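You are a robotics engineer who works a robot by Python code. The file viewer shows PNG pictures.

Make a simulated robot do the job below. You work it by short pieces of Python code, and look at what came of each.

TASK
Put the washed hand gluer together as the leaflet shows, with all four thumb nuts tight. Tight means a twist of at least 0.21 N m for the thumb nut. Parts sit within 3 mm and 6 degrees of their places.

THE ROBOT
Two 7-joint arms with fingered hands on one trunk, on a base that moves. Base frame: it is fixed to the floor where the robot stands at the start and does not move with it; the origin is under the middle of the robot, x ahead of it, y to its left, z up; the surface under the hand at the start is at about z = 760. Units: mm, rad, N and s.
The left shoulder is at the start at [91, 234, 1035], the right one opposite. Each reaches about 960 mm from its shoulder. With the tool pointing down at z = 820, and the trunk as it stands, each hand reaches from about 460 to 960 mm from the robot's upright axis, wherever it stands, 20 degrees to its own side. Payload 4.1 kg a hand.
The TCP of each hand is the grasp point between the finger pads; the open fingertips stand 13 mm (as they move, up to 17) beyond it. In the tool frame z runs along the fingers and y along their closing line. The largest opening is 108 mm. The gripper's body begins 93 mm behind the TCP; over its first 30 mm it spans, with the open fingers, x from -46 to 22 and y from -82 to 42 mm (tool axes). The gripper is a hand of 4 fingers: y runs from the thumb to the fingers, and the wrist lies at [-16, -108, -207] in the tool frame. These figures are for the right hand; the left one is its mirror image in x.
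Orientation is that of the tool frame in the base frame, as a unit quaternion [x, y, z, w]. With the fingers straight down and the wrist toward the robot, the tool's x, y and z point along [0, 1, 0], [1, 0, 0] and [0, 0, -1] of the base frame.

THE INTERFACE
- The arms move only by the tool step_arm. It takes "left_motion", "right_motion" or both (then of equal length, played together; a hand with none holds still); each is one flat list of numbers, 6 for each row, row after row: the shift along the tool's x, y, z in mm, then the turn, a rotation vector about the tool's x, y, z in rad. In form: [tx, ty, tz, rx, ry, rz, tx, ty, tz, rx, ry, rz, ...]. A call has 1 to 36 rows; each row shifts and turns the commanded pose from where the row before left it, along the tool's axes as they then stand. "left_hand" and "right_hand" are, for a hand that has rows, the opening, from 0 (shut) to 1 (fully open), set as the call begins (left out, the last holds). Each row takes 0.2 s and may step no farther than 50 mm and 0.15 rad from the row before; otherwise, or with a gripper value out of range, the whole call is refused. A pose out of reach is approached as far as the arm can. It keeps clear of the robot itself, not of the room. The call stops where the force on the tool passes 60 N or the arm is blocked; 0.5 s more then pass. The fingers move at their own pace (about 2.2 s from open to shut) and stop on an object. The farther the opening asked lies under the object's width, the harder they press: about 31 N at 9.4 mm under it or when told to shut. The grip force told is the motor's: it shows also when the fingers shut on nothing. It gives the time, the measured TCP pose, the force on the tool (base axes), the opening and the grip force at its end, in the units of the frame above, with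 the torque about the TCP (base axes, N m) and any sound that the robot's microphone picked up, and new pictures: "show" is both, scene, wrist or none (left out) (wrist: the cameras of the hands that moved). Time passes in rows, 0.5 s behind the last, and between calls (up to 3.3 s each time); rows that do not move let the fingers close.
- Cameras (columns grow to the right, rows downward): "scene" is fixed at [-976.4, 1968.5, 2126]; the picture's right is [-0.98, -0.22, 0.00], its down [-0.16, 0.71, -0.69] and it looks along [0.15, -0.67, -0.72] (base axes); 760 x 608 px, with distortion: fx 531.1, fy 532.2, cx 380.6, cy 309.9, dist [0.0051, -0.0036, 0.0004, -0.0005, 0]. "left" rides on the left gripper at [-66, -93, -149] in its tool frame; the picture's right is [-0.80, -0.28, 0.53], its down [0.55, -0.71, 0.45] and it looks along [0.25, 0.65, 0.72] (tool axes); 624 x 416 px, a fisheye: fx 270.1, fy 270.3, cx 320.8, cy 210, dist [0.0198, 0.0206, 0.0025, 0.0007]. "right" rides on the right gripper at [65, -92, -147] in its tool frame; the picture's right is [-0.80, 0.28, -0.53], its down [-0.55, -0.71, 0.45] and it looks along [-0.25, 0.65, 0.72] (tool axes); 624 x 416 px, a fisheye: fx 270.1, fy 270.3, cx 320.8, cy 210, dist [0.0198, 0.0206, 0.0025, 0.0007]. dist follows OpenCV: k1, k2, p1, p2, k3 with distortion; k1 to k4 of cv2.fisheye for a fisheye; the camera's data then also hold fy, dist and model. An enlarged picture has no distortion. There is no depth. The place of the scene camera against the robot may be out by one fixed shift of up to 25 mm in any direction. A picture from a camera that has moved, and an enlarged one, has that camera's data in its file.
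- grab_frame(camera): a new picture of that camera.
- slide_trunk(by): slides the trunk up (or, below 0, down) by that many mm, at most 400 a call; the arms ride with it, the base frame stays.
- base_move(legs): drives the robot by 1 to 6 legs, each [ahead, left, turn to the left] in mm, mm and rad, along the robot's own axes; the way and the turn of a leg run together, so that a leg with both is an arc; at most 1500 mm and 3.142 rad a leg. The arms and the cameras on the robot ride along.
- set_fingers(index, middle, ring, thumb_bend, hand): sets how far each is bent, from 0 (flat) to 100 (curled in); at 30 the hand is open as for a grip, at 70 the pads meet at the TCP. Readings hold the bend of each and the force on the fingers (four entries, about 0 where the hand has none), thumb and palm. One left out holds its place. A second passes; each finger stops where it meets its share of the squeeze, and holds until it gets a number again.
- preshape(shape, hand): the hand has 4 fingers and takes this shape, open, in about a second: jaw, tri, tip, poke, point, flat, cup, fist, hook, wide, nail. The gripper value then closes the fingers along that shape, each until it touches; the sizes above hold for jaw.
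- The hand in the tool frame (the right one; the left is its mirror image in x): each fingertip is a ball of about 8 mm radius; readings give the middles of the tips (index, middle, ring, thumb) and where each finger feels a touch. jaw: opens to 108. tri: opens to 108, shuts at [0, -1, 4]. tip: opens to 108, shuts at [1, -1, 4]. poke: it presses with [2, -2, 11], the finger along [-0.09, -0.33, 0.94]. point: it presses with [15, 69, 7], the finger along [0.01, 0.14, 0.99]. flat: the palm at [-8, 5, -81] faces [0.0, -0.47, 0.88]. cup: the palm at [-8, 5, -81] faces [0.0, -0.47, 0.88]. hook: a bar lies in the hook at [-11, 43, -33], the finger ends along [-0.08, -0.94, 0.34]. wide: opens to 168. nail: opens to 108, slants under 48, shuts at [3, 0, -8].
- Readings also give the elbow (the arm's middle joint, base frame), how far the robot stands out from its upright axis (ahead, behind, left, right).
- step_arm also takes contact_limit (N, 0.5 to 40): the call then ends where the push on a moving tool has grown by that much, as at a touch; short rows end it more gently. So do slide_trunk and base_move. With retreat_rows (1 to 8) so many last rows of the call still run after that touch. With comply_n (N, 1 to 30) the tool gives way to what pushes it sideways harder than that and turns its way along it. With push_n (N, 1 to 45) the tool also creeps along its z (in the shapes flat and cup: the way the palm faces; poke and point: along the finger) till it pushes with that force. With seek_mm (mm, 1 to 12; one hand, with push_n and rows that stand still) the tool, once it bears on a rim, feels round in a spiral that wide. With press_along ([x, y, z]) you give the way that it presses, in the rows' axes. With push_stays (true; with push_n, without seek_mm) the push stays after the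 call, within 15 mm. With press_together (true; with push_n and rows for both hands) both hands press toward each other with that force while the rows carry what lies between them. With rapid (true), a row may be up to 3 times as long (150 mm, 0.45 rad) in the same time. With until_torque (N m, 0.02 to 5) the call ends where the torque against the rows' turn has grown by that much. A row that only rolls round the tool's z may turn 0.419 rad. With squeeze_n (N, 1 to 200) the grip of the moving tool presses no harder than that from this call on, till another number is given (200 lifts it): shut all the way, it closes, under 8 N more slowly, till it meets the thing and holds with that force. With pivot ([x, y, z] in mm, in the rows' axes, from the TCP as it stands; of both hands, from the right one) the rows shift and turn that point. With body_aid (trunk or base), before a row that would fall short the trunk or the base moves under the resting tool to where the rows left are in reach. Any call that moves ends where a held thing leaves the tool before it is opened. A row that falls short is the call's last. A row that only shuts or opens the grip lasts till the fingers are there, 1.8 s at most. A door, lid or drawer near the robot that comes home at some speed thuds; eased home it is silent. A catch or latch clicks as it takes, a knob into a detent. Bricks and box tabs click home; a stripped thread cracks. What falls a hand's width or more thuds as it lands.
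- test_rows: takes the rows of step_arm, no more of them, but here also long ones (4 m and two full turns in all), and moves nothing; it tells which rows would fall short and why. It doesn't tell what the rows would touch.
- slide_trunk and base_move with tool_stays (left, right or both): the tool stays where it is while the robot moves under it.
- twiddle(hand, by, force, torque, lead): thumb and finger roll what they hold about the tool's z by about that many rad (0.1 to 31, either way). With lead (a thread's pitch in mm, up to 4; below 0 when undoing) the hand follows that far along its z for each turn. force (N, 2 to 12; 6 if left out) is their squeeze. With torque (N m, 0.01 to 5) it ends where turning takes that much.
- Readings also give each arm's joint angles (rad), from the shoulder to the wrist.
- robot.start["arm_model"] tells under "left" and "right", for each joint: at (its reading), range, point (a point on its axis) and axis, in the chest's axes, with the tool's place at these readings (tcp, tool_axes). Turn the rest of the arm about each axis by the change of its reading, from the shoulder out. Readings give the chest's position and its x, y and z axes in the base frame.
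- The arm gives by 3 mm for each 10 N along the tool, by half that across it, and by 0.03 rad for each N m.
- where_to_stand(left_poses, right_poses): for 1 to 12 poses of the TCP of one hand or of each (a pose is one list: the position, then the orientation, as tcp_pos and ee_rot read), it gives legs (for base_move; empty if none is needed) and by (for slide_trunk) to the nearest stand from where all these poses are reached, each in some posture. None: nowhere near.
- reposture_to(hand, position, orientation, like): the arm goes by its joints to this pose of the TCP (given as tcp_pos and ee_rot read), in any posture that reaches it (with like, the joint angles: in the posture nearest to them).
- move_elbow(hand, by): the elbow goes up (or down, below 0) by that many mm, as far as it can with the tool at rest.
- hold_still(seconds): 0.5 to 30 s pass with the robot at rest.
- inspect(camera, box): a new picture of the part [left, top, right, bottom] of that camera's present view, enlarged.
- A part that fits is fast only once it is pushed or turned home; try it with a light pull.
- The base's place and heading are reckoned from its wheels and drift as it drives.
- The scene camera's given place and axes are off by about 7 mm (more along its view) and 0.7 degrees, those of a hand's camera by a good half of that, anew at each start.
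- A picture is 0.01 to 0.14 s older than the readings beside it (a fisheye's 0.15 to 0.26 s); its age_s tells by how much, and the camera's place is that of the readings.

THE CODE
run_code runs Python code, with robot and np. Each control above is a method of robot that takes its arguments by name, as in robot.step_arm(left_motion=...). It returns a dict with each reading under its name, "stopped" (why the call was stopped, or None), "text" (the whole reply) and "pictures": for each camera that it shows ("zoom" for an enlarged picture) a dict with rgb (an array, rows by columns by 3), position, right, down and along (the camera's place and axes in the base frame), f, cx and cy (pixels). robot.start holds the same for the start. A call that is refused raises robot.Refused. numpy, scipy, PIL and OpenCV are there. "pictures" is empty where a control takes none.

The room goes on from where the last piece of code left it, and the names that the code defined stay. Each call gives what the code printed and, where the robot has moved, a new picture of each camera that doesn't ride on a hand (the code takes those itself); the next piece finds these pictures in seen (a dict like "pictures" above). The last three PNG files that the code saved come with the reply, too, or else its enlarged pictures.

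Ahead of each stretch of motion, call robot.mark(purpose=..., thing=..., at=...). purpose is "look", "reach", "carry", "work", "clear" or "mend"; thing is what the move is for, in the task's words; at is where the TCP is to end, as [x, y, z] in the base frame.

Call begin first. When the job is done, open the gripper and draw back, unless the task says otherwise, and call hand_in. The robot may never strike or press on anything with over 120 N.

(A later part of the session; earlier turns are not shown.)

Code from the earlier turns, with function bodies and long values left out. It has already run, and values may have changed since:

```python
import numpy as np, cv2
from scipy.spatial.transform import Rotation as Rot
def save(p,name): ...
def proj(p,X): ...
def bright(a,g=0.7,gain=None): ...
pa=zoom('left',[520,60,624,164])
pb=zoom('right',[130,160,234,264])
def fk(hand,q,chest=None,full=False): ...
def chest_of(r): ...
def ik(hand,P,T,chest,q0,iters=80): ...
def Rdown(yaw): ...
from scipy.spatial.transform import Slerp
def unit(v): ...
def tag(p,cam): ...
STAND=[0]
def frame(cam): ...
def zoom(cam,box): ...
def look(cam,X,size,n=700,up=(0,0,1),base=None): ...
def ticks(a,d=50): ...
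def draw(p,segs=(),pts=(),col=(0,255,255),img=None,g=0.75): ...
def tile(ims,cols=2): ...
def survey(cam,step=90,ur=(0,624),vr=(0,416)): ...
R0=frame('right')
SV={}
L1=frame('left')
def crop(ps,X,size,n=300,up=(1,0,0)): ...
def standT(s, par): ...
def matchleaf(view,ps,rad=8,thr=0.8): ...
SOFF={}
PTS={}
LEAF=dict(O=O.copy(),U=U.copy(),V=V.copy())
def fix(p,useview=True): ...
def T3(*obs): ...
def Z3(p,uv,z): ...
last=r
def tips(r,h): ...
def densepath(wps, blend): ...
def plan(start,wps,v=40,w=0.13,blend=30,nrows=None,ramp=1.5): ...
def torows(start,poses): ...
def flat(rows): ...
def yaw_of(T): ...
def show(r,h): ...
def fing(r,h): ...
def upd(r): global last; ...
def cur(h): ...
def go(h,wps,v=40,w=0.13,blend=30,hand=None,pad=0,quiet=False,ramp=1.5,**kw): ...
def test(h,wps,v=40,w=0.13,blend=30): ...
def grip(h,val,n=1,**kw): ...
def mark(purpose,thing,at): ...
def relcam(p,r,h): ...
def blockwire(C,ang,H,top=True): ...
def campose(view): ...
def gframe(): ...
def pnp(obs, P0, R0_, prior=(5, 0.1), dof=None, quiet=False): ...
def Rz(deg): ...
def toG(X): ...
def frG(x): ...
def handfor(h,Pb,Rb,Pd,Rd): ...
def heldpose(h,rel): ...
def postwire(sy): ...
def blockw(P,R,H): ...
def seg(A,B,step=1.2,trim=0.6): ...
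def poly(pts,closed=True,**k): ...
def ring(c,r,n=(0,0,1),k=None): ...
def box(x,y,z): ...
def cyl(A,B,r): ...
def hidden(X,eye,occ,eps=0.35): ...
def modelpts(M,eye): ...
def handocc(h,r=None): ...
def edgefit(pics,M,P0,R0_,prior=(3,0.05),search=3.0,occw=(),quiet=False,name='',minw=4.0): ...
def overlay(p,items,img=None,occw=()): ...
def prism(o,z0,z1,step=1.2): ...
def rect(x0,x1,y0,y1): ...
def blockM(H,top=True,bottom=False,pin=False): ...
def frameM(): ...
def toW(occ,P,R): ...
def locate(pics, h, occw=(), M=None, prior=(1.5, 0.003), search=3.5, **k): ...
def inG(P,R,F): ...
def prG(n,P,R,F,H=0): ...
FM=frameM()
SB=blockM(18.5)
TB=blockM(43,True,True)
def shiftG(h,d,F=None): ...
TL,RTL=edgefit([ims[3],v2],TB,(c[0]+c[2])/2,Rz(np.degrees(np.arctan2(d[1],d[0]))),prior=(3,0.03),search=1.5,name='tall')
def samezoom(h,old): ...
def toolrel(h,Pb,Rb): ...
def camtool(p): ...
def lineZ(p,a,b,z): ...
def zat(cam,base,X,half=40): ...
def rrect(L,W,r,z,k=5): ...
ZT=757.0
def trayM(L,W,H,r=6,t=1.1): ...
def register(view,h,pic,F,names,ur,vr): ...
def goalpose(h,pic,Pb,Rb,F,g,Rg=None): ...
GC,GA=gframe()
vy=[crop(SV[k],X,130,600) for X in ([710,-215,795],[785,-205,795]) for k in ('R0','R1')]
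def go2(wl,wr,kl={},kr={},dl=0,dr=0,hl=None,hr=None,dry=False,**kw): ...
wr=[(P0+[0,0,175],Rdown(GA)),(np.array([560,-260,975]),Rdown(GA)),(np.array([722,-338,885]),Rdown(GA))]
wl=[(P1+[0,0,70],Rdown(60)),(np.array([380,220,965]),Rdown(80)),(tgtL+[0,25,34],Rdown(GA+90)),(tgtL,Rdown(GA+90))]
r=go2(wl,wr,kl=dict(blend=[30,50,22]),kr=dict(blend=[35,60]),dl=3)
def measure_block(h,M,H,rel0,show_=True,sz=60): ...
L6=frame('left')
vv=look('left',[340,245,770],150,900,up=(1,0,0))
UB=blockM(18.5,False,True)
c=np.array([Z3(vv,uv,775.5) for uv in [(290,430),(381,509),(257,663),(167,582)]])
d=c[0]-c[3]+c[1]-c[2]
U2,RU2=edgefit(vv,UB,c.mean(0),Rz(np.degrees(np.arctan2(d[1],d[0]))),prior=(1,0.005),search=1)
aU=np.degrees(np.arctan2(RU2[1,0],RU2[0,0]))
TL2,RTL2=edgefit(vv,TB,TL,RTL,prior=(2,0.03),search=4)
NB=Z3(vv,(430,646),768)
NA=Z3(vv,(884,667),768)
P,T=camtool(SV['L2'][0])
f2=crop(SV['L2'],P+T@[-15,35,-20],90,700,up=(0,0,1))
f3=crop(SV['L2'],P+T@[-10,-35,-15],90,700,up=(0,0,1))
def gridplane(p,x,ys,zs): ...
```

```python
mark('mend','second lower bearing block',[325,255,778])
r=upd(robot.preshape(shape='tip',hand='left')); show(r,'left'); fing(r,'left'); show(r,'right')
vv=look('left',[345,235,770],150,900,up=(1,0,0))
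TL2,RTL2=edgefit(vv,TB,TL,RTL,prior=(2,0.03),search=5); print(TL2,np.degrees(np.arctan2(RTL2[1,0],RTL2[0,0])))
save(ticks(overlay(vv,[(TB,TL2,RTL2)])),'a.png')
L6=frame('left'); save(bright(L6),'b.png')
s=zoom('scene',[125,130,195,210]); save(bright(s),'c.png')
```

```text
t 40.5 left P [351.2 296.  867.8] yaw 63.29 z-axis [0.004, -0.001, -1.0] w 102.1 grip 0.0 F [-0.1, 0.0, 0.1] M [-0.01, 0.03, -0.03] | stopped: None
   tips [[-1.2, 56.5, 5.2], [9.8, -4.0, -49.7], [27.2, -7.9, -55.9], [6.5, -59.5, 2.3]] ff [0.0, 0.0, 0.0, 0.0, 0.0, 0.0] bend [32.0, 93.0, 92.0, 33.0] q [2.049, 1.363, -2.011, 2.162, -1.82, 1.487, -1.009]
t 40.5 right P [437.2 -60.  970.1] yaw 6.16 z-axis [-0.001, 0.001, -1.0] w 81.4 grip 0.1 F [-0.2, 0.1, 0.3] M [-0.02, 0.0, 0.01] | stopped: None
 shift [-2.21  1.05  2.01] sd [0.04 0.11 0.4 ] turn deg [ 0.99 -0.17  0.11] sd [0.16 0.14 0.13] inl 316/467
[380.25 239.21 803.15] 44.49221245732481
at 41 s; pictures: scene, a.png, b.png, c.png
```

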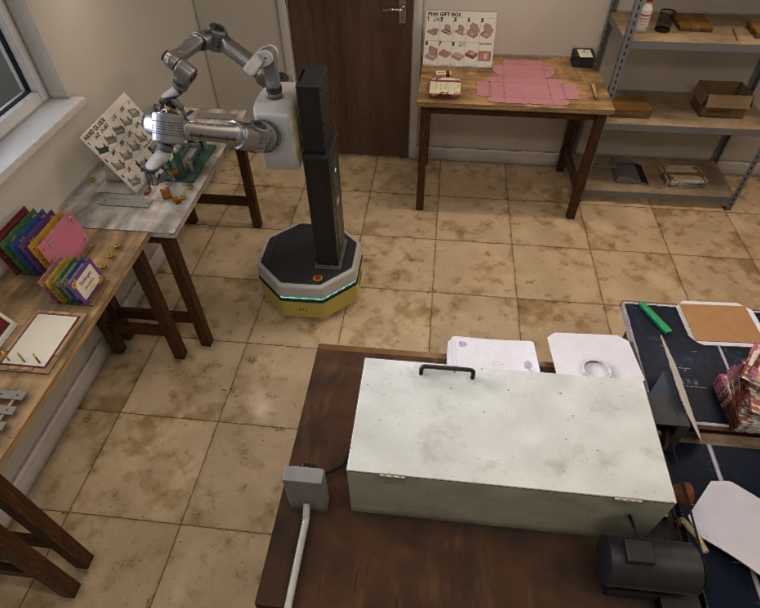

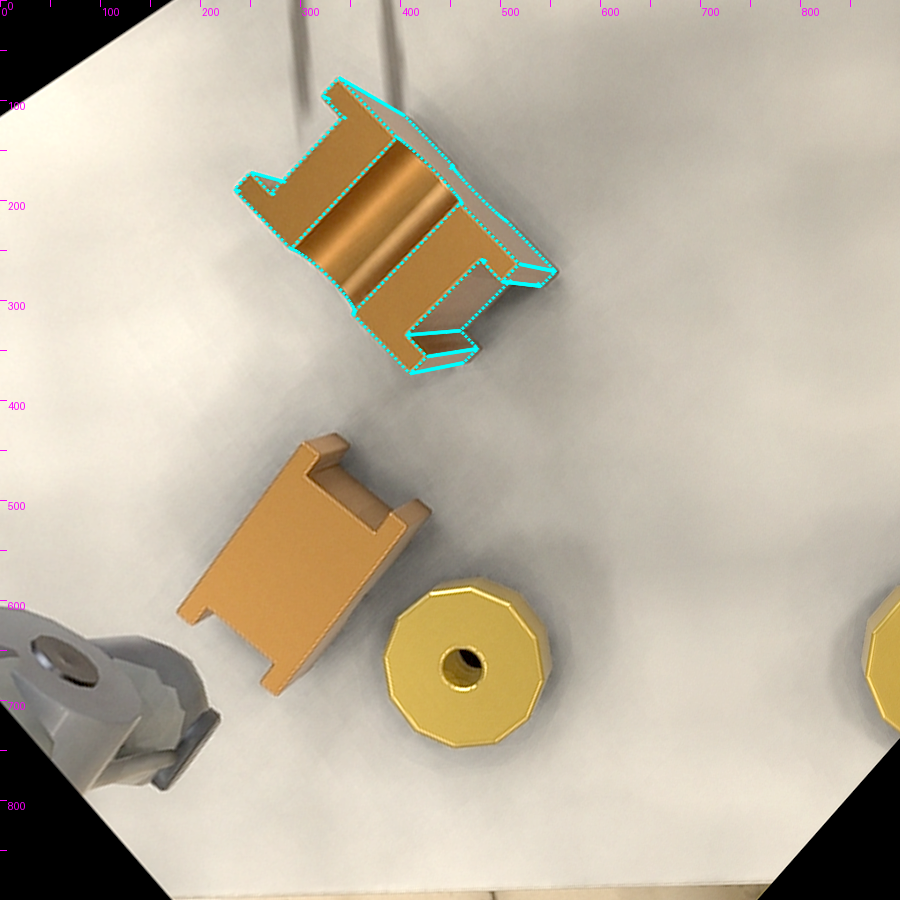

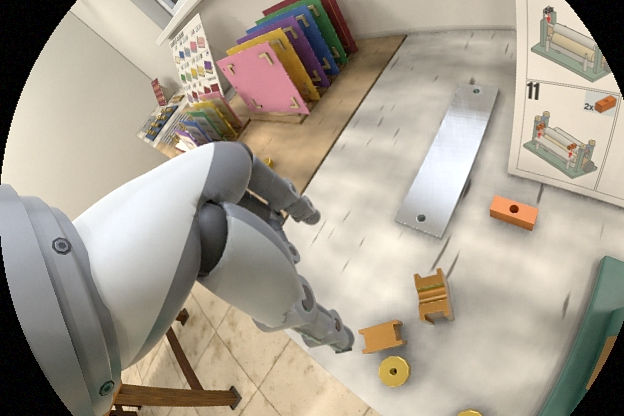

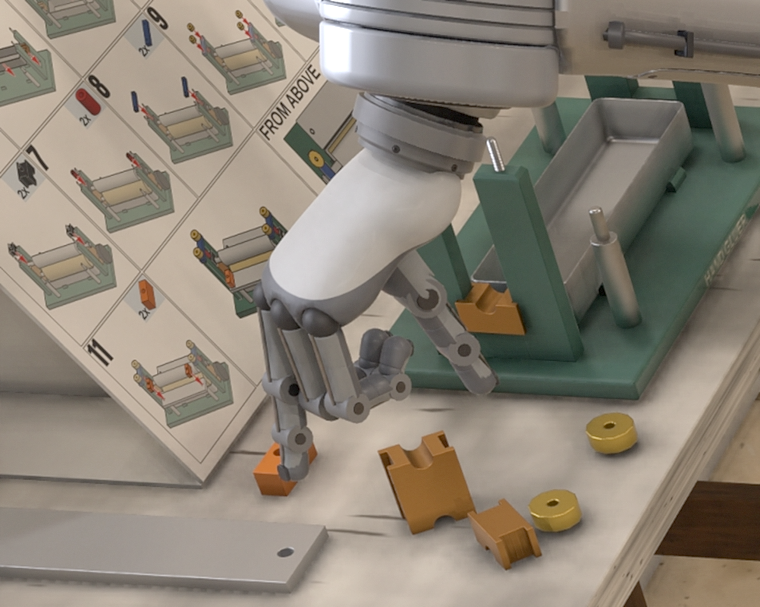

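```python
c=np.array([Z3(vv,uv,777) for uv in [(303,442),(407,523),(277,696),(177,612)]]); d=c[0]-c[3]+c[1]-c[2]
U2,RU2=edgefit(vv,UB,c.mean(0),Rz(np.degrees(np.arctan2(d[1],d[0]))),prior=(1,0.005),search=1); aU=np.degrees(np.arctan2(RU2[1,0],RU2[0,0])); print(U2,aU)
print('tall corners in block axes',[np.round(RU2.T@(TL2+RTL2@[a,b,0]-U2),1).tolist() for a in (18.6,-18.6) for b in (11.1,-11.1)])
NB=Z3(vv,(463,669),U2[2]-7.5); print('nut',NB,RU2.T@(NB-U2))
ch=chest_of(last)
def follow(h,q,path):
    mins=9
    for P,T in path:
        q,e1,e2,m=ik(h,P,T,ch,q,iters=14); 
        if e1>6 or e2>0.05: return q,-1
        mins=min(mins,m)
    return q,mins
def interp(a,b,n=8):
    sl=Slerp([0,1],Rot.from_matrix([a[1],b[1]])); return [(a[0]+(b[0]-a[0])*s,sl(s).as_matrix()) for s in np.linspace(0,1,n+1)[1:]]
def Tyz(y,z): z=unit(z); y=unit(np.array(y)-z*(np.array(y)@z)); return np.stack([np.cross(y,z),y,z],1)
res=[]
for H in ([400,0,1020],[420,-36,1040]):
  for az in (-84,):
    for el in (-15,0,15,30):
        dd=np.array([np.cos(np.radians(az))*np.cos(np.radians(el)),np.sin(np.radians(az))*np.cos(np.radians(el)),np.sin(np.radians(el))])
        c0=unit(np.cross([0,0,1],dd)); c1_=np.cross(dd,c0)
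        for roll in (-45,0,45,90):
            cc=c0*np.cos(np.radians(roll))+c1_*np.sin(np.radians(roll))
            ql,ml=follow('left',np.array(last['left_joint angles']),interp(cur('left'),(np.array(H,float),Tyz(cc,dd))))
            qr,mr=follow('right',np.array(last['right_joint angles']),interp(cur('right'),(np.array(H,float),Tyz(cc,-dd))))
            print(H,az,el,roll,'%.2f %.2f'%(ml,mr),np.round(ql,1),np.round(qr,1))
```

```text
shift [ 0.19 -0.4   1.45] sd [0.08 0.13 0.44] turn deg [-0.02 -0.09 -0.16] sd [0.21 0.2  0.12] inl 276/415
[325.34 260.44 778.45] -37.385832981677765
tall corners in block axes [[48.2, 36.5, 24.9], [70.2, 33.3, 24.7], [42.9, -0.4, 24.5], [64.9, -3.5, 24.3]]
nut [308.16 232.57 770.95] [  3.27 -32.58  -7.48]
[400, 0, 1020] -84 -15 -45 0.36 0.35 [ 1.7  1.3 -1.4  2.1 -1.4  0.6 -0.9] [ 1.1  1.1 -0.9  2.2 -2.   0.4 -0.3]
[400, 0, 1020] -84 -15 0 0.20 0.24 [ 1.4  1.4 -1.1  2.3 -2.3  0.4 -0.7] [ 0.6  0.7 -0.4  2.3 -2.6  0.5 -0.9]
[400, 0, 1020] -84 -15 45 0.03 0.09 [ 0.9  1.2 -0.7  2.2 -2.7 -0.  -1.3] [ 0.5  0.6 -0.5  2.  -2.6 -0.2 -1.7]
[400, 0, 1020] -84 -15 90 -1.00 0.02 [ 1.8  1.6 -1.7  2.5 -2.5  1.  -1. ] [ 0.8  0.7 -0.7  1.8 -2.6 -0.8 -2.2]
[400, 0, 1020] -84 0 -45 0.36 0.37 [ 1.5  1.4 -1.4  2.1 -1.3  0.3 -1. ] [ 1.4  1.1 -1.1  2.1 -1.8  0.6 -0.5]
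[400, 0, 1020] -84 0 0 0.14 0.23 [ 1.   1.3 -0.8  2.3 -2.7  0.4 -0.4] [ 0.9  0.9 -0.6  2.3 -2.5  0.6 -0.8]
[400, 0, 1020] -84 0 45 -1.00 0.22 [ 1.7  1.7 -1.5  2.5 -2.5  0.8 -0.7] [ 0.7  0.8 -0.5  2.1 -2.6  0.  -1.7]
[400, 0, 1020] -84 0 90 -1.00 0.12 [ 2.   1.5 -1.8  2.5 -2.3  1.3 -0.9] [ 0.9  0.9 -0.8  1.8 -2.6 -0.7 -2.2]
[400, 0, 1020] -84 15 -45 0.33 0.43 [ 1.2  1.3 -1.3  2.2 -1.   0.  -1.4] [ 1.5  1.1 -1.1  2.1 -1.7  0.8 -0.6]
[400, 0, 1020] -84 15 0 0.04 0.25 [ 0.7  1.  -0.5  2.3 -2.8  0.3 -0.5] [ 1.2  1.1 -0.9  2.3 -2.3  0.7 -0.8]
[400, 0, 1020] -84 15 45 -1.00 0.28 [ 1.8  1.6 -1.7  2.5 -2.4  1.  -0.7] [ 0.9  1.  -0.7  2.1 -2.4  0.1 -1.6]
[400, 0, 1020] -84 15 90 -1.00 0.26 [ 1.9  1.5 -1.8  2.5 -2.4  1.3 -0.7] [ 1.2  1.  -1.1  1.9 -2.5 -0.6 -2.1]
[400, 0, 1020] -84 30 -45 0.29 0.50 [ 0.7  1.1 -0.9  2.2 -0.7 -0.  -1.8] [ 1.7  1.1 -1.2  2.  -1.6  1.  -0.7]
[400, 0, 1020] -84 30 0 0.02 0.31 [ 0.4  0.7 -0.4  2.2 -2.7  0.2 -0.7] [ 1.5  1.1 -1.   2.2 -2.1  0.8 -1. ]
[400, 0, 1020] -84 30 45 -1.00 0.35 [ 1.8  1.6 -1.6  2.5 -2.5  1.  -0.5] [ 1.3  1.1 -1.   2.1 -2.2  0.2 -1.8]
[400, 0, 1020] -84 30 90 -1.00 0.35 [ 1.9  1.5 -1.8  2.5 -2.4  1.4 -0.6] [ 1.7  1.1 -1.7  1.9 -2.3 -0.7 -2.2]
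[420, -36, 1040] -84 -15 -45 0.37 0.41 [ 1.7  1.2 -1.4  2.  -1.4  0.6 -0.8] [ 1.2  1.2 -1.1  2.1 -1.6  0.2 -0.7]
[420, -36, 1040] -84 -15 0 0.23 0.29 [ 1.5  1.3 -1.2  2.2 -2.3  0.4 -0.7] [ 0.7  0.8 -0.4  2.2 -2.5  0.4 -0.9]
[420, -36, 1040] -84 -15 45 0.06 0.16 [ 1.   1.1 -0.8  2.1 -2.7  0.1 -1.3] [ 0.6  0.7 -0.4  2.  -2.5 -0.2 -1.7]
[420, -36, 1040] -84 -15 90 -1.00 0.02 [ 1.9  1.6 -1.7  2.5 -2.5  1.1 -1. ] [ 0.8  0.7 -0.7  1.7 -2.6 -0.8 -2.2]
[420, -36, 1040] -84 0 -45 0.37 0.43 [ 1.6  1.3 -1.4  2.1 -1.4  0.3 -0.8] [ 1.3  1.2 -1.1  2.1 -1.5  0.5 -0.8]
[420, -36, 1040] -84 0 0 0.18 0.29 [ 1.1  1.2 -0.9  2.3 -2.7  0.4 -0.4] [ 0.9  1.1 -0.6  2.2 -2.4  0.5 -0.8]
[420, -36, 1040] -84 0 45 -1.00 0.27 [ 1.7  1.6 -1.5  2.5 -2.5  0.9 -0.7] [ 0.7  0.9 -0.5  2.1 -2.5 -0.1 -1.6]
[420, -36, 1040] -84 0 90 -1.00 0.20 [ 2.   1.5 -1.8  2.5 -2.3  1.3 -0.9] [ 0.9  0.9 -0.8  1.8 -2.6 -0.7 -2.1]
[420, -36, 1040] -84 15 -45 0.37 0.47 [ 1.5  1.3 -1.5  2.1 -1.3 -0.  -1. ] [ 1.5  1.2 -1.1  2.  -1.5  0.8 -0.8]
[420, -36, 1040] -84 15 0 0.06 0.32 [ 0.8  0.9 -0.6  2.3 -2.8  0.4 -0.4] [ 1.2  1.2 -0.9  2.2 -2.2  0.5 -1. ]
[420, -36, 1040] -84 15 45 -1.00 0.33 [ 1.8  1.6 -1.6  2.5 -2.3  1.  -0.7] [ 1.   1.1 -0.8  2.1 -2.3 -0.  -1.7]
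[420, -36, 1040] -84 15 90 -1.00 0.30 [ 2.   1.5 -1.8  2.5 -2.4  1.3 -0.7] [ 1.3  1.1 -1.2  1.8 -2.4 -0.7 -2.1]
[420, -36, 1040] -84 30 -45 0.35 0.54 [ 1.   1.1 -1.1  2.1 -1.  -0.1 -1.5] [ 1.7  1.1 -1.2  2.  -1.5  1.  -0.8]
[420, -36, 1040] -84 30 0 0.02 0.37 [ 0.5  0.6 -0.4  2.2 -2.8  0.3 -0.7] [ 1.5  1.2 -1.1  2.1 -1.9  0.7 -1.2]
[420, -36, 1040] -84 30 45 -1.00 0.39 [ 1.8  1.6 -1.6  2.5 -2.4  1.1 -0.5] [ 1.6  1.3 -1.5  2.  -1.9 -0.1 -1.9]
[420, -36, 1040] -84 30 90 -1.00 -1.00 [ 2.   1.4 -1.8  2.5 -2.4  1.4 -0.6] [ 0.9  0.9 -0.4  2.  -1.5  0.7 -3. ]
at 41 s; pictures: none, as the robot has not moved
```

```python
lib8=r'''
def handballs(h,w=50,shape='tri'):
    B=[]; a=w/2+8
    def cap(A,Bb,r,n=4):
        for t in np.linspace(0,1,n): B.append(np.r_[np.array(A)*(1-t)+np.array(Bb)*t,r])
    for i,x in enumerate((9,-10,-28)):
        if shape=='jaw' or (shape=='tri' and i<2) or i==0:
            x_=0 if shape=='tip' else x
            pip=[x,min(62,36+a*0.42),-34]; dip=[x_*0.7+x*0.3,0.55*a+0.45*pip[1]+3,-13]
            cap([x_,a,5],dip,8.5,3); cap(dip,pip,9,3); cap(pip,[x,32,-80],10)
        else:
            cap([x,32,-80],[x,30,-34],10); cap([x,30,-34],[x,3,-33],9); cap([x,3,-33],[x,-8,-58],8)
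    cap([-2,-a,4],[-2,-a*0.8-16,-13],9,3); cap([-2,-a*0.8-16,-13],[-2,-a*0.5-34,-38],11,3); cap([0,-a*0.5-34,-38],[0,-42,-95],17)
    for x in (-26,2): cap([x,24,-95],[x,-55,-135],21,5)
    cap([-16,-68,-150],[-16,-108,-207],44,3); B.append([65,-92,-147,24]); cap([60,-100,-160],[20,-105,-190],10,3)
    B=np.array(B,float)
    if h=='left': B[:,0]*=-1
    return B
def boxdist(X,c,R,half):
    d=np.abs((X-c)@R)-half; return np.linalg.norm(np.maximum(d,0),axis=1)+np.minimum(d.max(1),0)
def obstacles():
    o={}; RG=Rz(GA)
    for sx in (1,-1):
        for sy in (1,-1):
            o['post%+d%+d'%(sx,sy)]=(frG([sx*28.9,sy*134.2,833]),RG,np.array([13.9,7,62.3]))
            o['stud%+d%+d'%(sx,sy)]=(frG([sx*29.7,sy*134.2,905]),RG,np.array([3,3,10.3]))
            o['pin%+d%+d'%(sx,sy)]=(frG([sx*58.6,sy*95.4,805]),RG,np.array([7,7,32 if sx>0 else 44]))
    o['base']=(frG([0,0,764]),RG,np.array([84,158,8]))
    o['table']=(frG([130,0,ZT-20]),RG,np.array([290,560,20]))
    N=np.cross(LEAF['U'],LEAF['V']); c=LEAF['O']+LEAF['U']*LEAFC[0]+LEAF['V']*LEAFC[1]
    o['leaflet']=(c,np.stack([LEAF['U'],LEAF['V'],N],1),np.array([211,150,2.5]))
    o['wall']=(frG([WALL+100,0,1000]),RG,np.array([100,2000,1000]))
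    o.update(EXTRA); return o
def clear(h,P,T,w=50,shape='tri',q=None,chest=None,skip=(),top=3):
    B=handballs(h,w,shape); X=P+B[:,:3]@T.T; r=B[:,3]
    if q is not None:
        pts=fk(h,q,chest,True)[2]; A=np.vstack([np.linspace(pts[5],pts[3],8),np.linspace(pts[3],pts[1],8)]); X=np.vstack([X,A]); r=np.r_[r,np.full(16,52.)]
    out=[]
    for n,(c,R,hf) in obstacles().items():
        if n in skip: continue
        d=boxdist(X,c,R,hf)-r; out.append((round(float(d.min()),1),n,int(d.argmin())))
    return sorted(out)[:top]
def pathclear(h,wps,w=50,shape='tri',blend=30,skip=(),start=None,arm=True,q=None):
    Pd,Rd=densepath([cur(h) if start is None else start]+list(wps),blend); Rd=Rd.as_matrix(); best={}
    q=np.array(last[h+'_joint angles']) if q is None else q; ch=chestW(); mm=9; em=0
    for i in list(range(0,len(Pd),4))+[len(Pd)-1]:
        if arm: q,e1,e2,m=ik(h,Pd[i],Rd[i],ch,q,iters=12); mm=min(mm,m); em=max(em,e1)
        for d,n,j in clear(h,Pd[i],Rd[i],w,shape,q if arm else None,ch,skip,top=5):
            if n not in best or d<best[n][0]: best[n]=(d,n,j,np.round(Pd[i]).tolist())
    print('clearance',sorted(best.values())[:4],'margin %.2f err %.1f'%(mm,em))
    return q
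def chestW(r=None):
    c,C=chest_of(last if r is None else r); Rr,t=standT(0,SOFF.get(STAND[0],np.zeros(3))); return Rr@c+t,Rr@C
'''
open('lib8.py','w').write(lib8); exec(lib8); EXTRA={}
print(LEAF)
for nm,X in (('BR',T3((tag(pa,'left')|{'stand':0},(401,556)),(tag(pb,'right')|{'stand':0},(308,347)))[0]),('TR',T3((tag(pa,'left')|{'stand':0},(287,124)),(R0,(262,49)))[0]),('BL',Z3(L1,(333,243),757))):
    d=X-LEAF['O']; print(nm,X,d@LEAF['U'],d@LEAF['V'],d@np.cross(LEAF['U'],LEAF['V']))
print('wall',toG(Z3(vy[2],(20,232),757)),toG(Z3(vy[2],(400,175),757)))
```

```text
{'O': array([ 677.41,  263.16, 1021.35]), 'U': array([ 0.11, -0.99, -0.  ]), 'V': array([-0.5 , -0.05, -0.87])}
BR [ 575.71 -172.5   758.77] 422.7206662887327 300.6535912160346 1.4708693624643365
TR [ 723.09 -155.17 1020.35] 420.8147937314301 -0.07001605276515915 -0.7370934488247737
BL [534.9  248.82 757.  ] -0.523575726421107 300.5515106692292 8.073586956848562
wall [ 424.47 -138.51  757.  ] [ 421.41 -234.    757.  ]
at 41 s; pictures: none, as the robot has not moved
```

```python
LEAFC=(211,150); WALL=422
def relgoal(h,pic,Pn,Tn):
    Pc,Tc=camtool(pic); P,T=cur(h); return P+T@(Tc.T@(np.array(Pn)-Pc)),T@(Tc.T@Tn)
Tg=Rdown(aU+90)
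pre=relgoal('left',vv,U2+RU2@[-36,2.5,0]+[0,0,1],Tg)
wps=[(pre[0]+[0,0,45],pre[1]),pre]
pathclear('left',wps,w=36,shape='tip')
r=go('left',wps,hand=0.32,v=18,blend=20,pad=1); fing(r,'left')
vv=look('left',U2+RU2@[-15,0,-8],90,900)
U3,RU3=edgefit(vv,UB,U2-[0,0,1.5],RU2,prior=(2,0.01),search=4,depth=2,occw=handocc('left'))
P,T=camtool(vv); print('block in tool',T.T@(U3-P),Rot.from_matrix(T.T@RU3).as_euler('xyz',degrees=True))
save(overlay(vv,[(UB,U3,RU3)],occw=handocc('left')),'a.png')
```

```text
clearance [(8.5, 'table', 0, [300.0, 286.0, 779.0]), (80.7, 'post-1+1', 57, [300.0, 286.0, 779.0]), (85.9, 'stud-1+1', 57, [300.0, 286.0, 779.0]), (120.2, 'stud+1+1', 57, [347.0, 295.0, 864.0])] margin 0.14 err 0.0
t 43.4 left P [300.  283.4 778.5] yaw 52.66 z-axis [-0.001, -0.004, -1.0] w 32.9 grip 0.1 F [0.3, -0.3, 0.2] M [-0.01, -0.02, -0.05] | stopped: None
   > left joints allow a turn about the tool's z of: [1.222, -4.538]
   rows 9 err [ 0.32 -2.45 -0.6 ] [-2.  -0.4  0.5]
   tips [[-0.5, 24.6, 4.3], [10.3, -3.5, -51.1], [27.2, -6.7, -59.4], [1.9, -26.3, 3.1]] ff [0.1, 0.1, 0.0, 0.0, 0.1, 0.0] bend [57.0, 93.0, 95.0, 58.0] q [1.883, 1.339, -2.066, 2.374, -2.098, 1.391, -0.857]
 shift [ 0.53 -0.46 -0.63] sd [0.06 0.13 0.23] turn deg [-0.76  0.63 -0.29] sd [0.26 0.22 0.14] inl 327/408
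block in tool [-34.7   -2.06   1.76] [ 179.2    -0.11 -179.82]
at 43 s; pictures: scene, a.png
```

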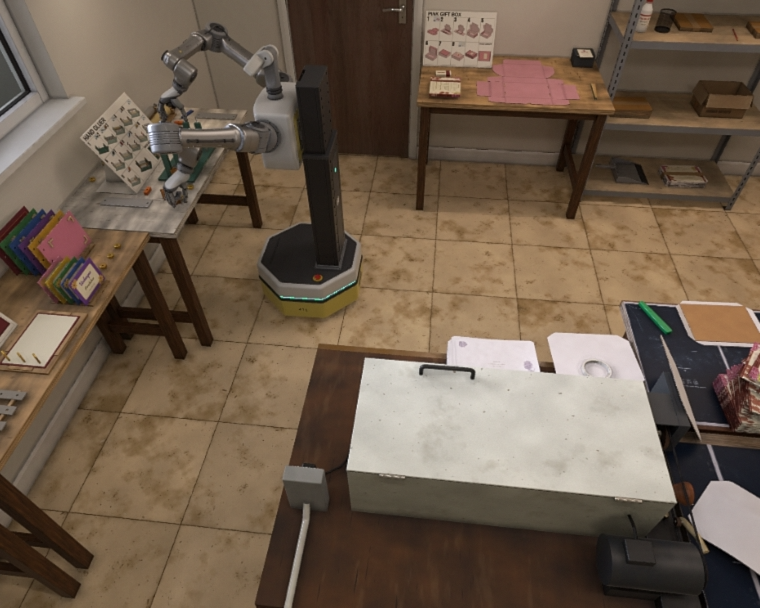

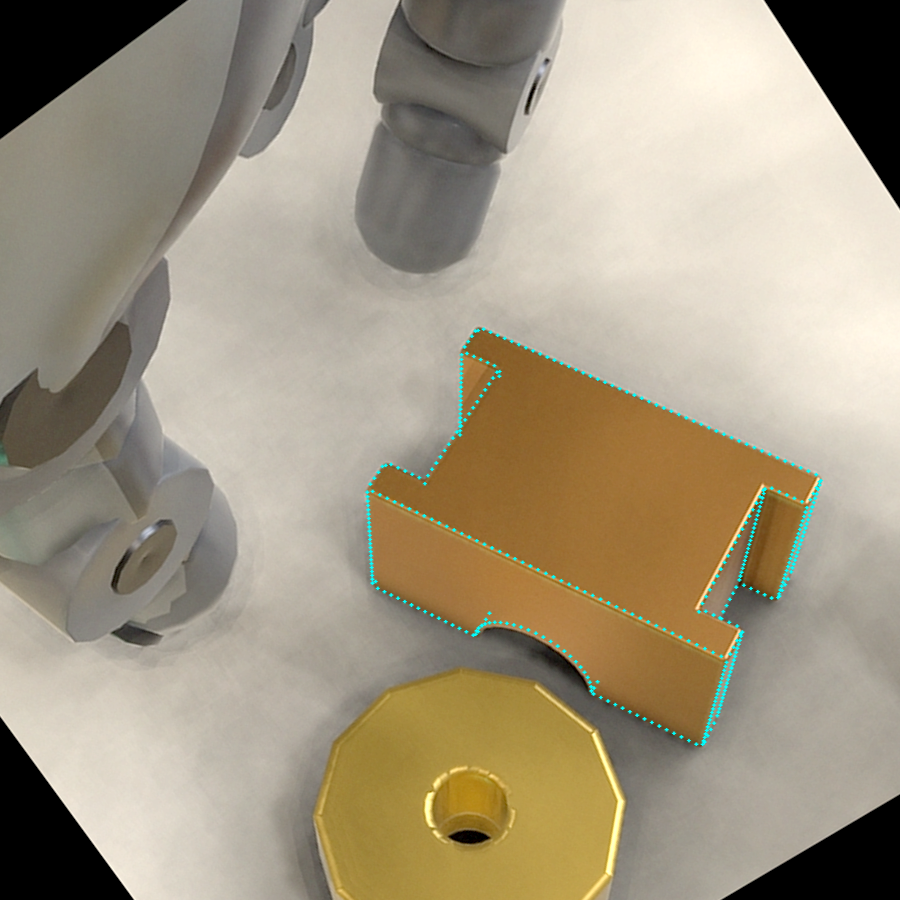

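```python
def tshift(h,d):
    P,T=cur(h); return P+T@np.array(d,float),T
r=go('left',[tshift('left',[-23.3,0,2.8])],v=8,contact_limit=4); fing(r,'left')
vv=look('left',U2+RU2@[-5,0,-8],80,800)
U3,RU3=edgefit(vv,UB,U3,RU3,prior=(2,0.01),search=4,depth=2,occw=handocc('left'))
P,T=camtool(vv); print('block in tool',T.T@(U3-P),Rot.from_matrix(T.T@RU3).as_euler('xyz',degrees=True))
save(overlay(vv,[(UB,U3,RU3)],occw=handocc('left')),'a.png')
```

```text
t 45.1 left P [318.9 267.3 775.3] yaw 52.66 z-axis [-0.001, -0.004, -1.0] w 32.9 grip 0.1 F [-0.6, 0.5, -0.8] M [0.01, 0.03, 0.01] | stopped: None
   > left joints allow a turn about the tool's z of: [1.222, -4.538]
   rows 5 err [ 0.38 -1.96 -0.43] [0. 0. 0.]
   tips [[-0.5, 24.6, 4.3], [10.3, -3.5, -51.1], [27.2, -6.7, -59.4], [1.9, -26.3, 3.1]] ff [0.1, 0.1, 0.0, 0.0, 0.2, 0.0] bend [57.0, 93.0, 95.0, 58.0] q [1.883, 1.262, -2.056, 2.323, -2.07, 1.382, -0.833]
 shift [0.16 1.75 0.82] sd [0.06 0.2  0.31] turn deg [-0.28  0.09  0.1 ] sd [0.25 0.22 0.15] inl 286/344
block in tool [-10.74  -0.76  -0.98] [ 178.95   -0.01 -179.87]
at 45 s; pictures: scene, a.png
```

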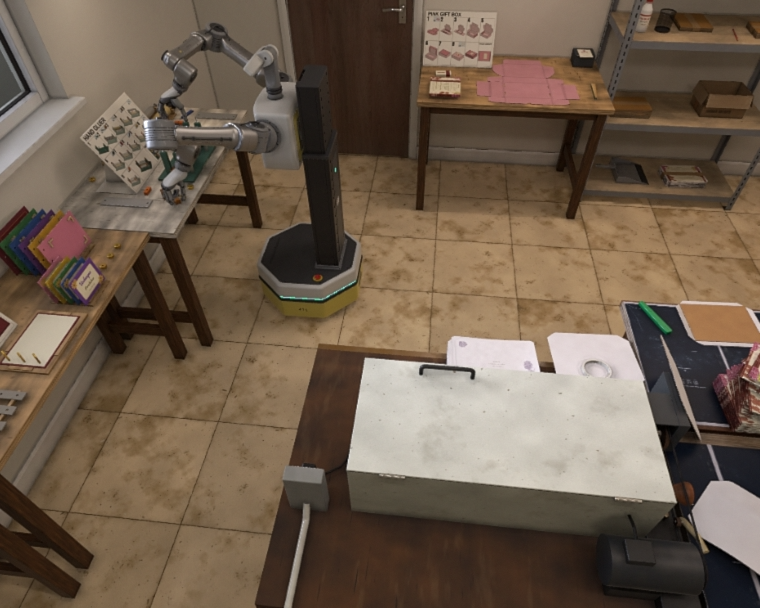

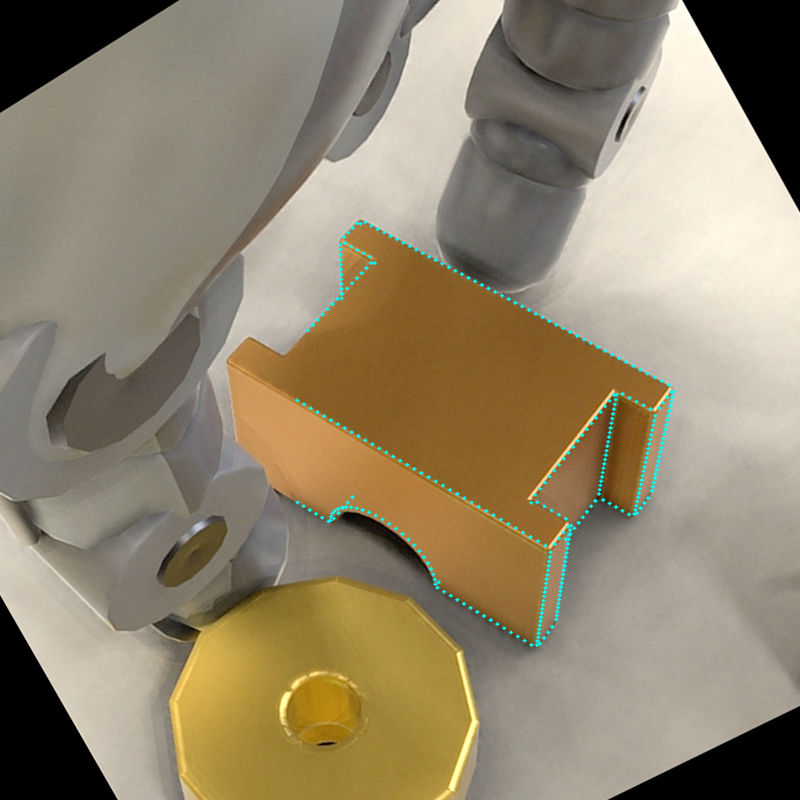

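```python
r=grip('left',0,squeeze_n=12)
vv=look('left',U2+RU2@[-5,0,-8],80,800)
U3,RU3=edgefit(vv,UB,U3,RU3,prior=(2,0.04),search=3,depth=2,occw=handocc('left'))
P,T=camtool(vv); print('block in tool',T.T@(U3-P),Rot.from_matrix(T.T@RU3).as_euler('xyz',degrees=True))
RELU=(T.T@(U3-P),T.T@RU3)
save(overlay(vv,[(UB,U3,RU3)],occw=handocc('left')),'a.png')
# hand-over poses
def handover(H,el,roll,az=-84):
    dd=np.array([np.cos(np.radians(az))*np.cos(np.radians(el)),np.sin(np.radians(az))*np.cos(np.radians(el)),np.sin(np.radians(el))])
    c0=unit(np.cross([0,0,1],dd)); c1_=np.cross(dd,c0); cc=c0*np.cos(np.radians(roll))+c1_*np.sin(np.radians(roll))
    return Tyz(cc,dd),Tyz(cc,-dd),dd
for H,el,roll in (([420,-30,1010],10,-45),([420,-30,1020],20,-50),([420,-30,1000],0,-55)):
    TLh,TRh,dd=handover(H,el,roll); H=np.array(H,float); P0,T0=cur('left')
    print(H,el,roll)
    pathclear('left',[(P0+[0,0,90],T0),(np.array([365,215,1000.]),Slerp([0,1],Rot.from_matrix([T0,TLh]))(0.3).as_matrix()),(H,TLh)],w=22,shape='tip',skip=('table',),blend=50)
    pathclear('right',[(H+dd*70,TRh),(H+dd*18,TRh)],w=45,shape='tip')
```

```text
t 46.7 left P [319.  267.4 775.2] yaw 52.66 z-axis [-0.001, -0.004, -1.0] w 20.2 grip 12.2 F [0.1, 0.4, 0.2] M [0.02, 0.0, -0.05] | stopped: None
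   > left joints allow a turn about the tool's z of: [1.222, -4.538]
   tips [[-1.3, 16.8, 4.5], [8.3, -3.7, -56.3], [26.6, -6.9, -65.7], [0.7, -16.1, 2.9]] ff [10.0, 0.0, 0.0, 0.0, 9.8, 0.0] bend [63.0, 96.0, 98.0, 63.0] q [1.883, 1.262, -2.056, 2.323, -2.07, 1.382, -0.833]
 shift [1.15 0.48 0.26] sd [0.06 0.21 0.31] turn deg [-0.83  0.68 -1.77] sd [0.3  0.25 0.16] inl 261/325
block in tool [-11.37   0.13  -1.41] [ 177.85   -0.03 -178.09]
[ 420.  -30. 1010.] 10 -45
clearance [(38.8, 'stud-1+1', 44, [418.0, -23.0, 1010.0]), (39.6, 'stud+1+1', 44, [418.0, -23.0, 1010.0]), (50.7, 'post-1+1', 44, [418.0, -23.0, 1010.0]), (51.1, 'post+1+1', 44, [418.0, -23.0, 1010.0])] margin 0.19 err 0.0
clearance [(64.0, 'stud+1-1', 23, [428.0, -88.0, 1015.0]), (65.0, 'stud-1-1', 44, [423.0, -57.0, 1015.0]), (80.8, 'post+1-1', 23, [428.0, -88.0, 1015.0]), (81.0, 'post-1-1', 44, [422.0, -50.0, 1014.0])] margin 0.44 err 0.0
[ 420.  -30. 1020.] 20 -50
clearance [(34.6, 'stud-1+1', 44, [412.0, 4.0, 1017.0]), (40.5, 'stud+1+1', 44, [412.0, 4.0, 1017.0]), (50.0, 'post-1+1', 44, [418.0, -23.0, 1019.0]), (51.6, 'post+1+1', 44, [418.0, -23.0, 1019.0])] margin 0.19 err 0.0
clearance [(91.9, 'stud+1-1', 25, [428.0, -87.0, 1032.0]), (93.3, 'stud-1-1', 25, [427.0, -86.0, 1035.0]), (107.9, 'post+1-1', 25, [428.0, -87.0, 1032.0]), (108.5, 'post-1-1', 25, [427.0, -86.0, 1035.0])] margin 0.51 err 0.0
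[ 420.  -30. 1000.] 0 -55
clearance [(39.5, 'stud-1+1', 44, [418.0, -23.0, 1000.0]), (45.1, 'stud+1+1', 44, [418.0, -23.0, 1000.0]), (54.0, 'post-1+1', 44, [420.0, -30.0, 1000.0]), (56.4, 'post+1+1', 44, [420.0, -30.0, 1000.0])] margin 0.19 err 0.0
clearance [(31.2, 'stud-1-1', 44, [428.0, -88.0, 997.0]), (36.2, 'stud+1-1', 44, [428.0, -88.0, 997.0]), (46.6, 'post-1-1', 44, [428.0, -88.0, 997.0]), (48.8, 'post+1-1', 44, [428.0, -88.0, 997.0])] margin 0.45 err 0.0
at 47 s; pictures: scene, a.png
```

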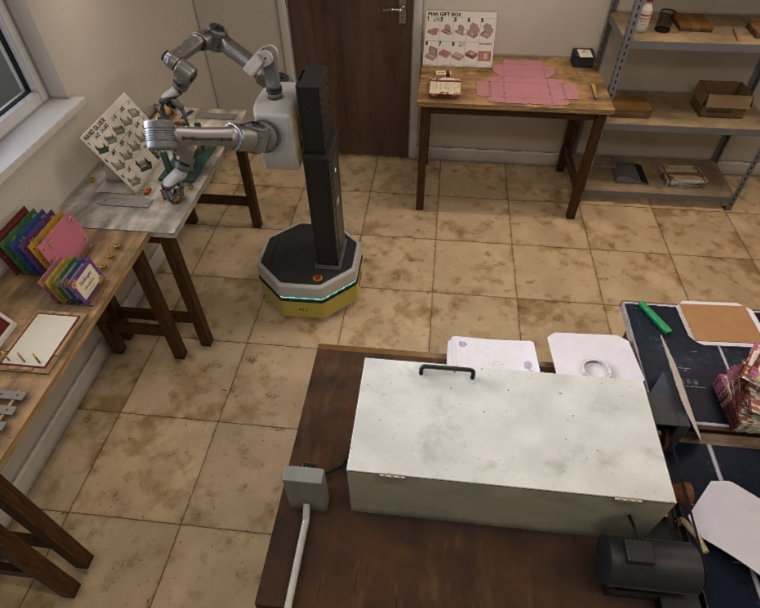

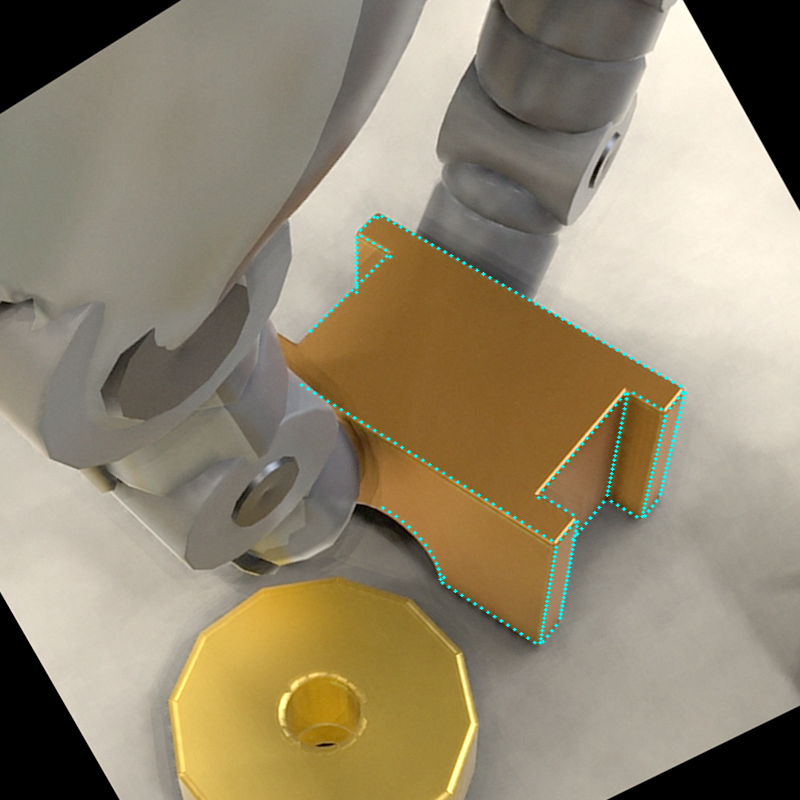

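```python
H=np.array([420,-30,1005.]); TLh,TRh,dd=handover(H,10,-48)
mark('mend','second lower bearing block',H)
r=upd(robot.preshape(shape='tip',hand='right')); fing(r,'right')
P0,T0=cur('left')
wl=[(P0+[0,0,90],T0),(np.array([365,215,1000.]),Slerp([0,1],Rot.from_matrix([T0,TLh]))(0.3).as_matrix()),(H,TLh)]
wr=[(H+TLh@[-20.3,0,60],TRh)]
kl=dict(blend=50,v=30,w=0.11,ramp=3); kr=dict(v=20,w=0.1)
go2(wl,wr,kl,kr,dry=True)
r=go2(wl,wr,kl,kr,hr=0.42); fing(r,'left'); fing(r,'right')
P,T=cur('left'); Xb=P+T@(RELU[0]+[0,0,9])
vl=look('left',Xb,70,700,up=-T[:,2]); vr=look('right',Xb,70,700,up=T[:,2])
save(tile([ticks(bright(vl)),ticks(bright(vr))]),'a.png')
```

```text
tips [[-0.1, 62.1, 3.0], [-9.8, -3.6, -45.6], [-26.1, -9.7, -54.9], [-6.8, -60.8, 1.4]] ff [0.1, 0.1, 0.0, 0.1, 0.0, 0.0] bend [30.0, 90.0, 92.0, 32.0] q [1.866, 0.883, -1.306, 1.906, -1.777, 1.494, -1.691]
23 every row is in reach
left fingertips at the last pose, as now bent (base frame): [[432.0, -33.0, 994.0], [404.0, 32.0, 991.0], [390.0, 36.0, 978.0], [409.0, -31.0, 1018.0]]
right fingertips at the last pose, as now bent (base frame): [[482.0, -86.0, 984.0], [437.0, -136.0, 1035.0], [422.0, -148.0, 1028.0], [394.0, -81.0, 1069.0]]
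t 53.4 left P [ 420.2  -27.9 1005.4] yaw -4.67 z-axis [0.101, -0.98, 0.17] w 20.0 grip 12.6 F [0.9, -0.3, -1.2] M [-0.01, 0.03, 0.02] | stopped: None
   > left joints allow a turn about the tool's z of: [3.491, -6.283]
   > right joints allow a turn about the tool's z of: [4.538, -3.665]
   rows 23 err [0.2 2.1 0.4] [ 4.5 -4.1 -0.9]
t 53.4 right P [ 440.6  -85.3 1029.5] yaw -5.06 z-axis [-0.106, 0.978, -0.178] w 45.8 grip 0.3 F [0.3, 0.3, -0.2] M [0.01, 0.0, -0.02] | stopped: None
   > left joints allow a turn about the tool's z of: [3.491, -6.283]
   > right joints allow a turn about the tool's z of: [4.538, -3.665]
   rows 23 err [-0.33 -0.46  0.7 ] [-4.9  0.2  2.7]
   tips [[-1.3, 16.8, 4.5], [9.4, -3.1, -62.3], [27.1, -5.1, -70.4], [0.7, -16.1, 2.9]] ff [10.8, 0.0, 0.0, 0.0, 9.9, 0.0] bend [62.0, 100.0, 100.0, 63.0] q [1.475, 1.272, -1.564, 2.136, -0.944, 0.002, -1.36]
   tips [[0.1, 30.6, 3.6], [-8.6, -4.5, -50.9], [-27.2, -8.0, -60.3], [-3.5, -30.9, 3.2]] ff [0.0, 0.0, 0.0, 0.1, 0.0, 0.0] bend [53.0, 93.0, 95.0, 53.0] q [1.306, 1.3, -0.981, 2.012, -1.349, 0.759, -0.983]
at 53 s; pictures: scene, a.png
```

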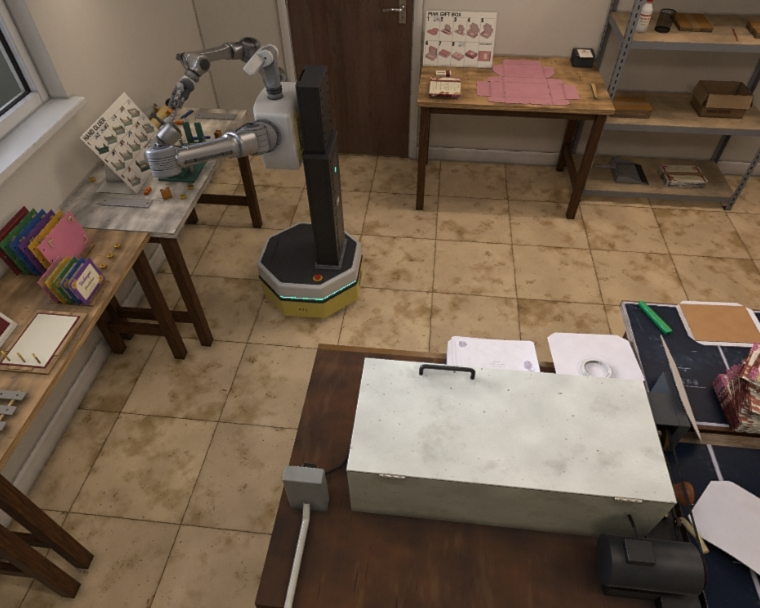

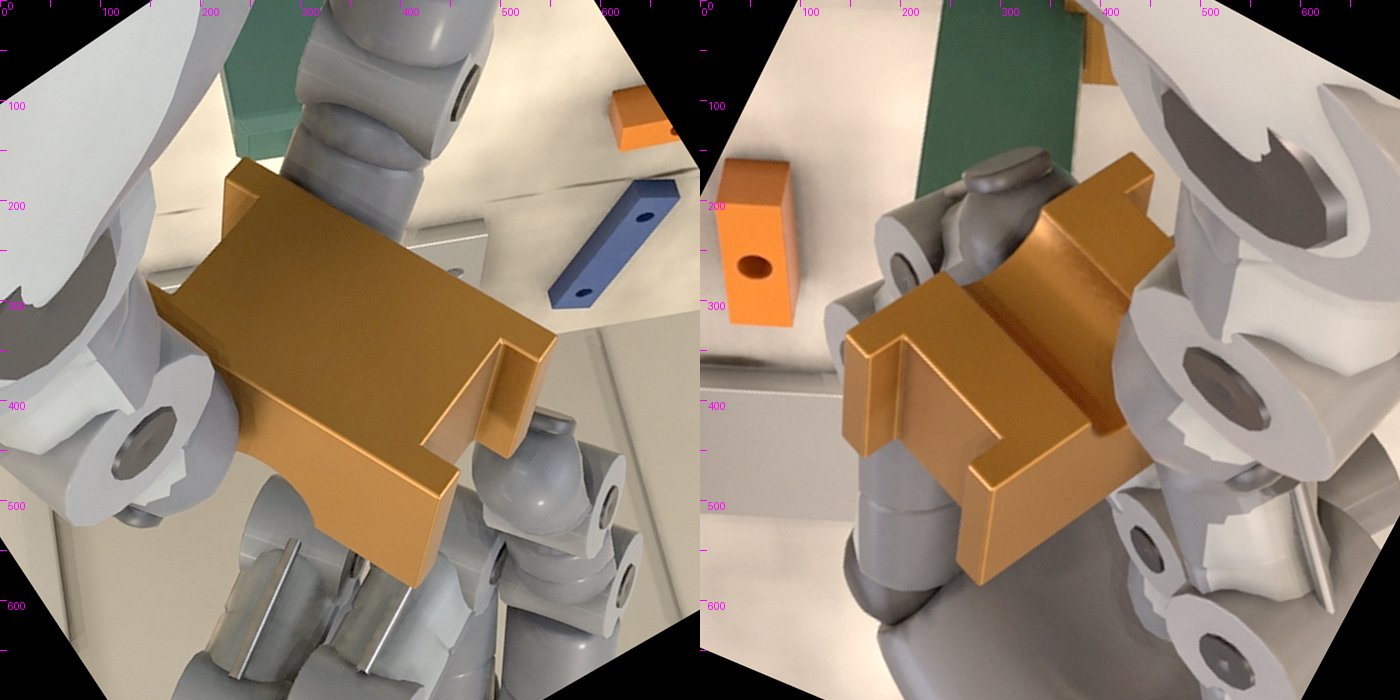

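```python
L7=frame('left'); R5=frame('right'); save(tile([bright(L7),bright(R5)]),'b.png')
def vis(base,X):
    q=proj(base,X)[0]; return 15<q[0]<609 and 15<q[1]<401 and (np.array(X)-base['position'])@base['along']>0
ims=[]; CR={}
for key,h,b in (('L7','left',L7),('R5','right',R5)):
    lq=np.array([proj(b,X)[0] for n,X in PTS.items() if n.startswith('lf') and vis(b,X)])
    print(key,len(lq))
    SV[key]=survey(h,ur=(max(0,int(lq[:,0].min())-12),int(lq[:,0].max())+5),vr=(max(0,int(lq[:,1].min())-12),int(lq[:,1].max())+5),step=80) if len(lq) else []
    if len(lq): print(matchleaf(key,SV[key],rad=8))
    for nm in ['sLB','sLF','sRB','sRF','pLB','pLF','pRB','pRF','cap','spr','barA','barB','org','bar2A','plR']:
        if vis(b,PTS[nm]):
            c=look(h,PTS[nm],30,240,up=(1,0,0),base=b); CR[(key,nm)]=c; a=np.ascontiguousarray(ticks(bright(c),25)); cv2.putText(a,key+' '+nm,(2,235),0,0.45,(255,0,255),1); ims.append(a)
save(tile(ims,5),'a.png')
```

```text
L7 37
21
R5 61
40
at 53 s; pictures: b.png, a.png
```

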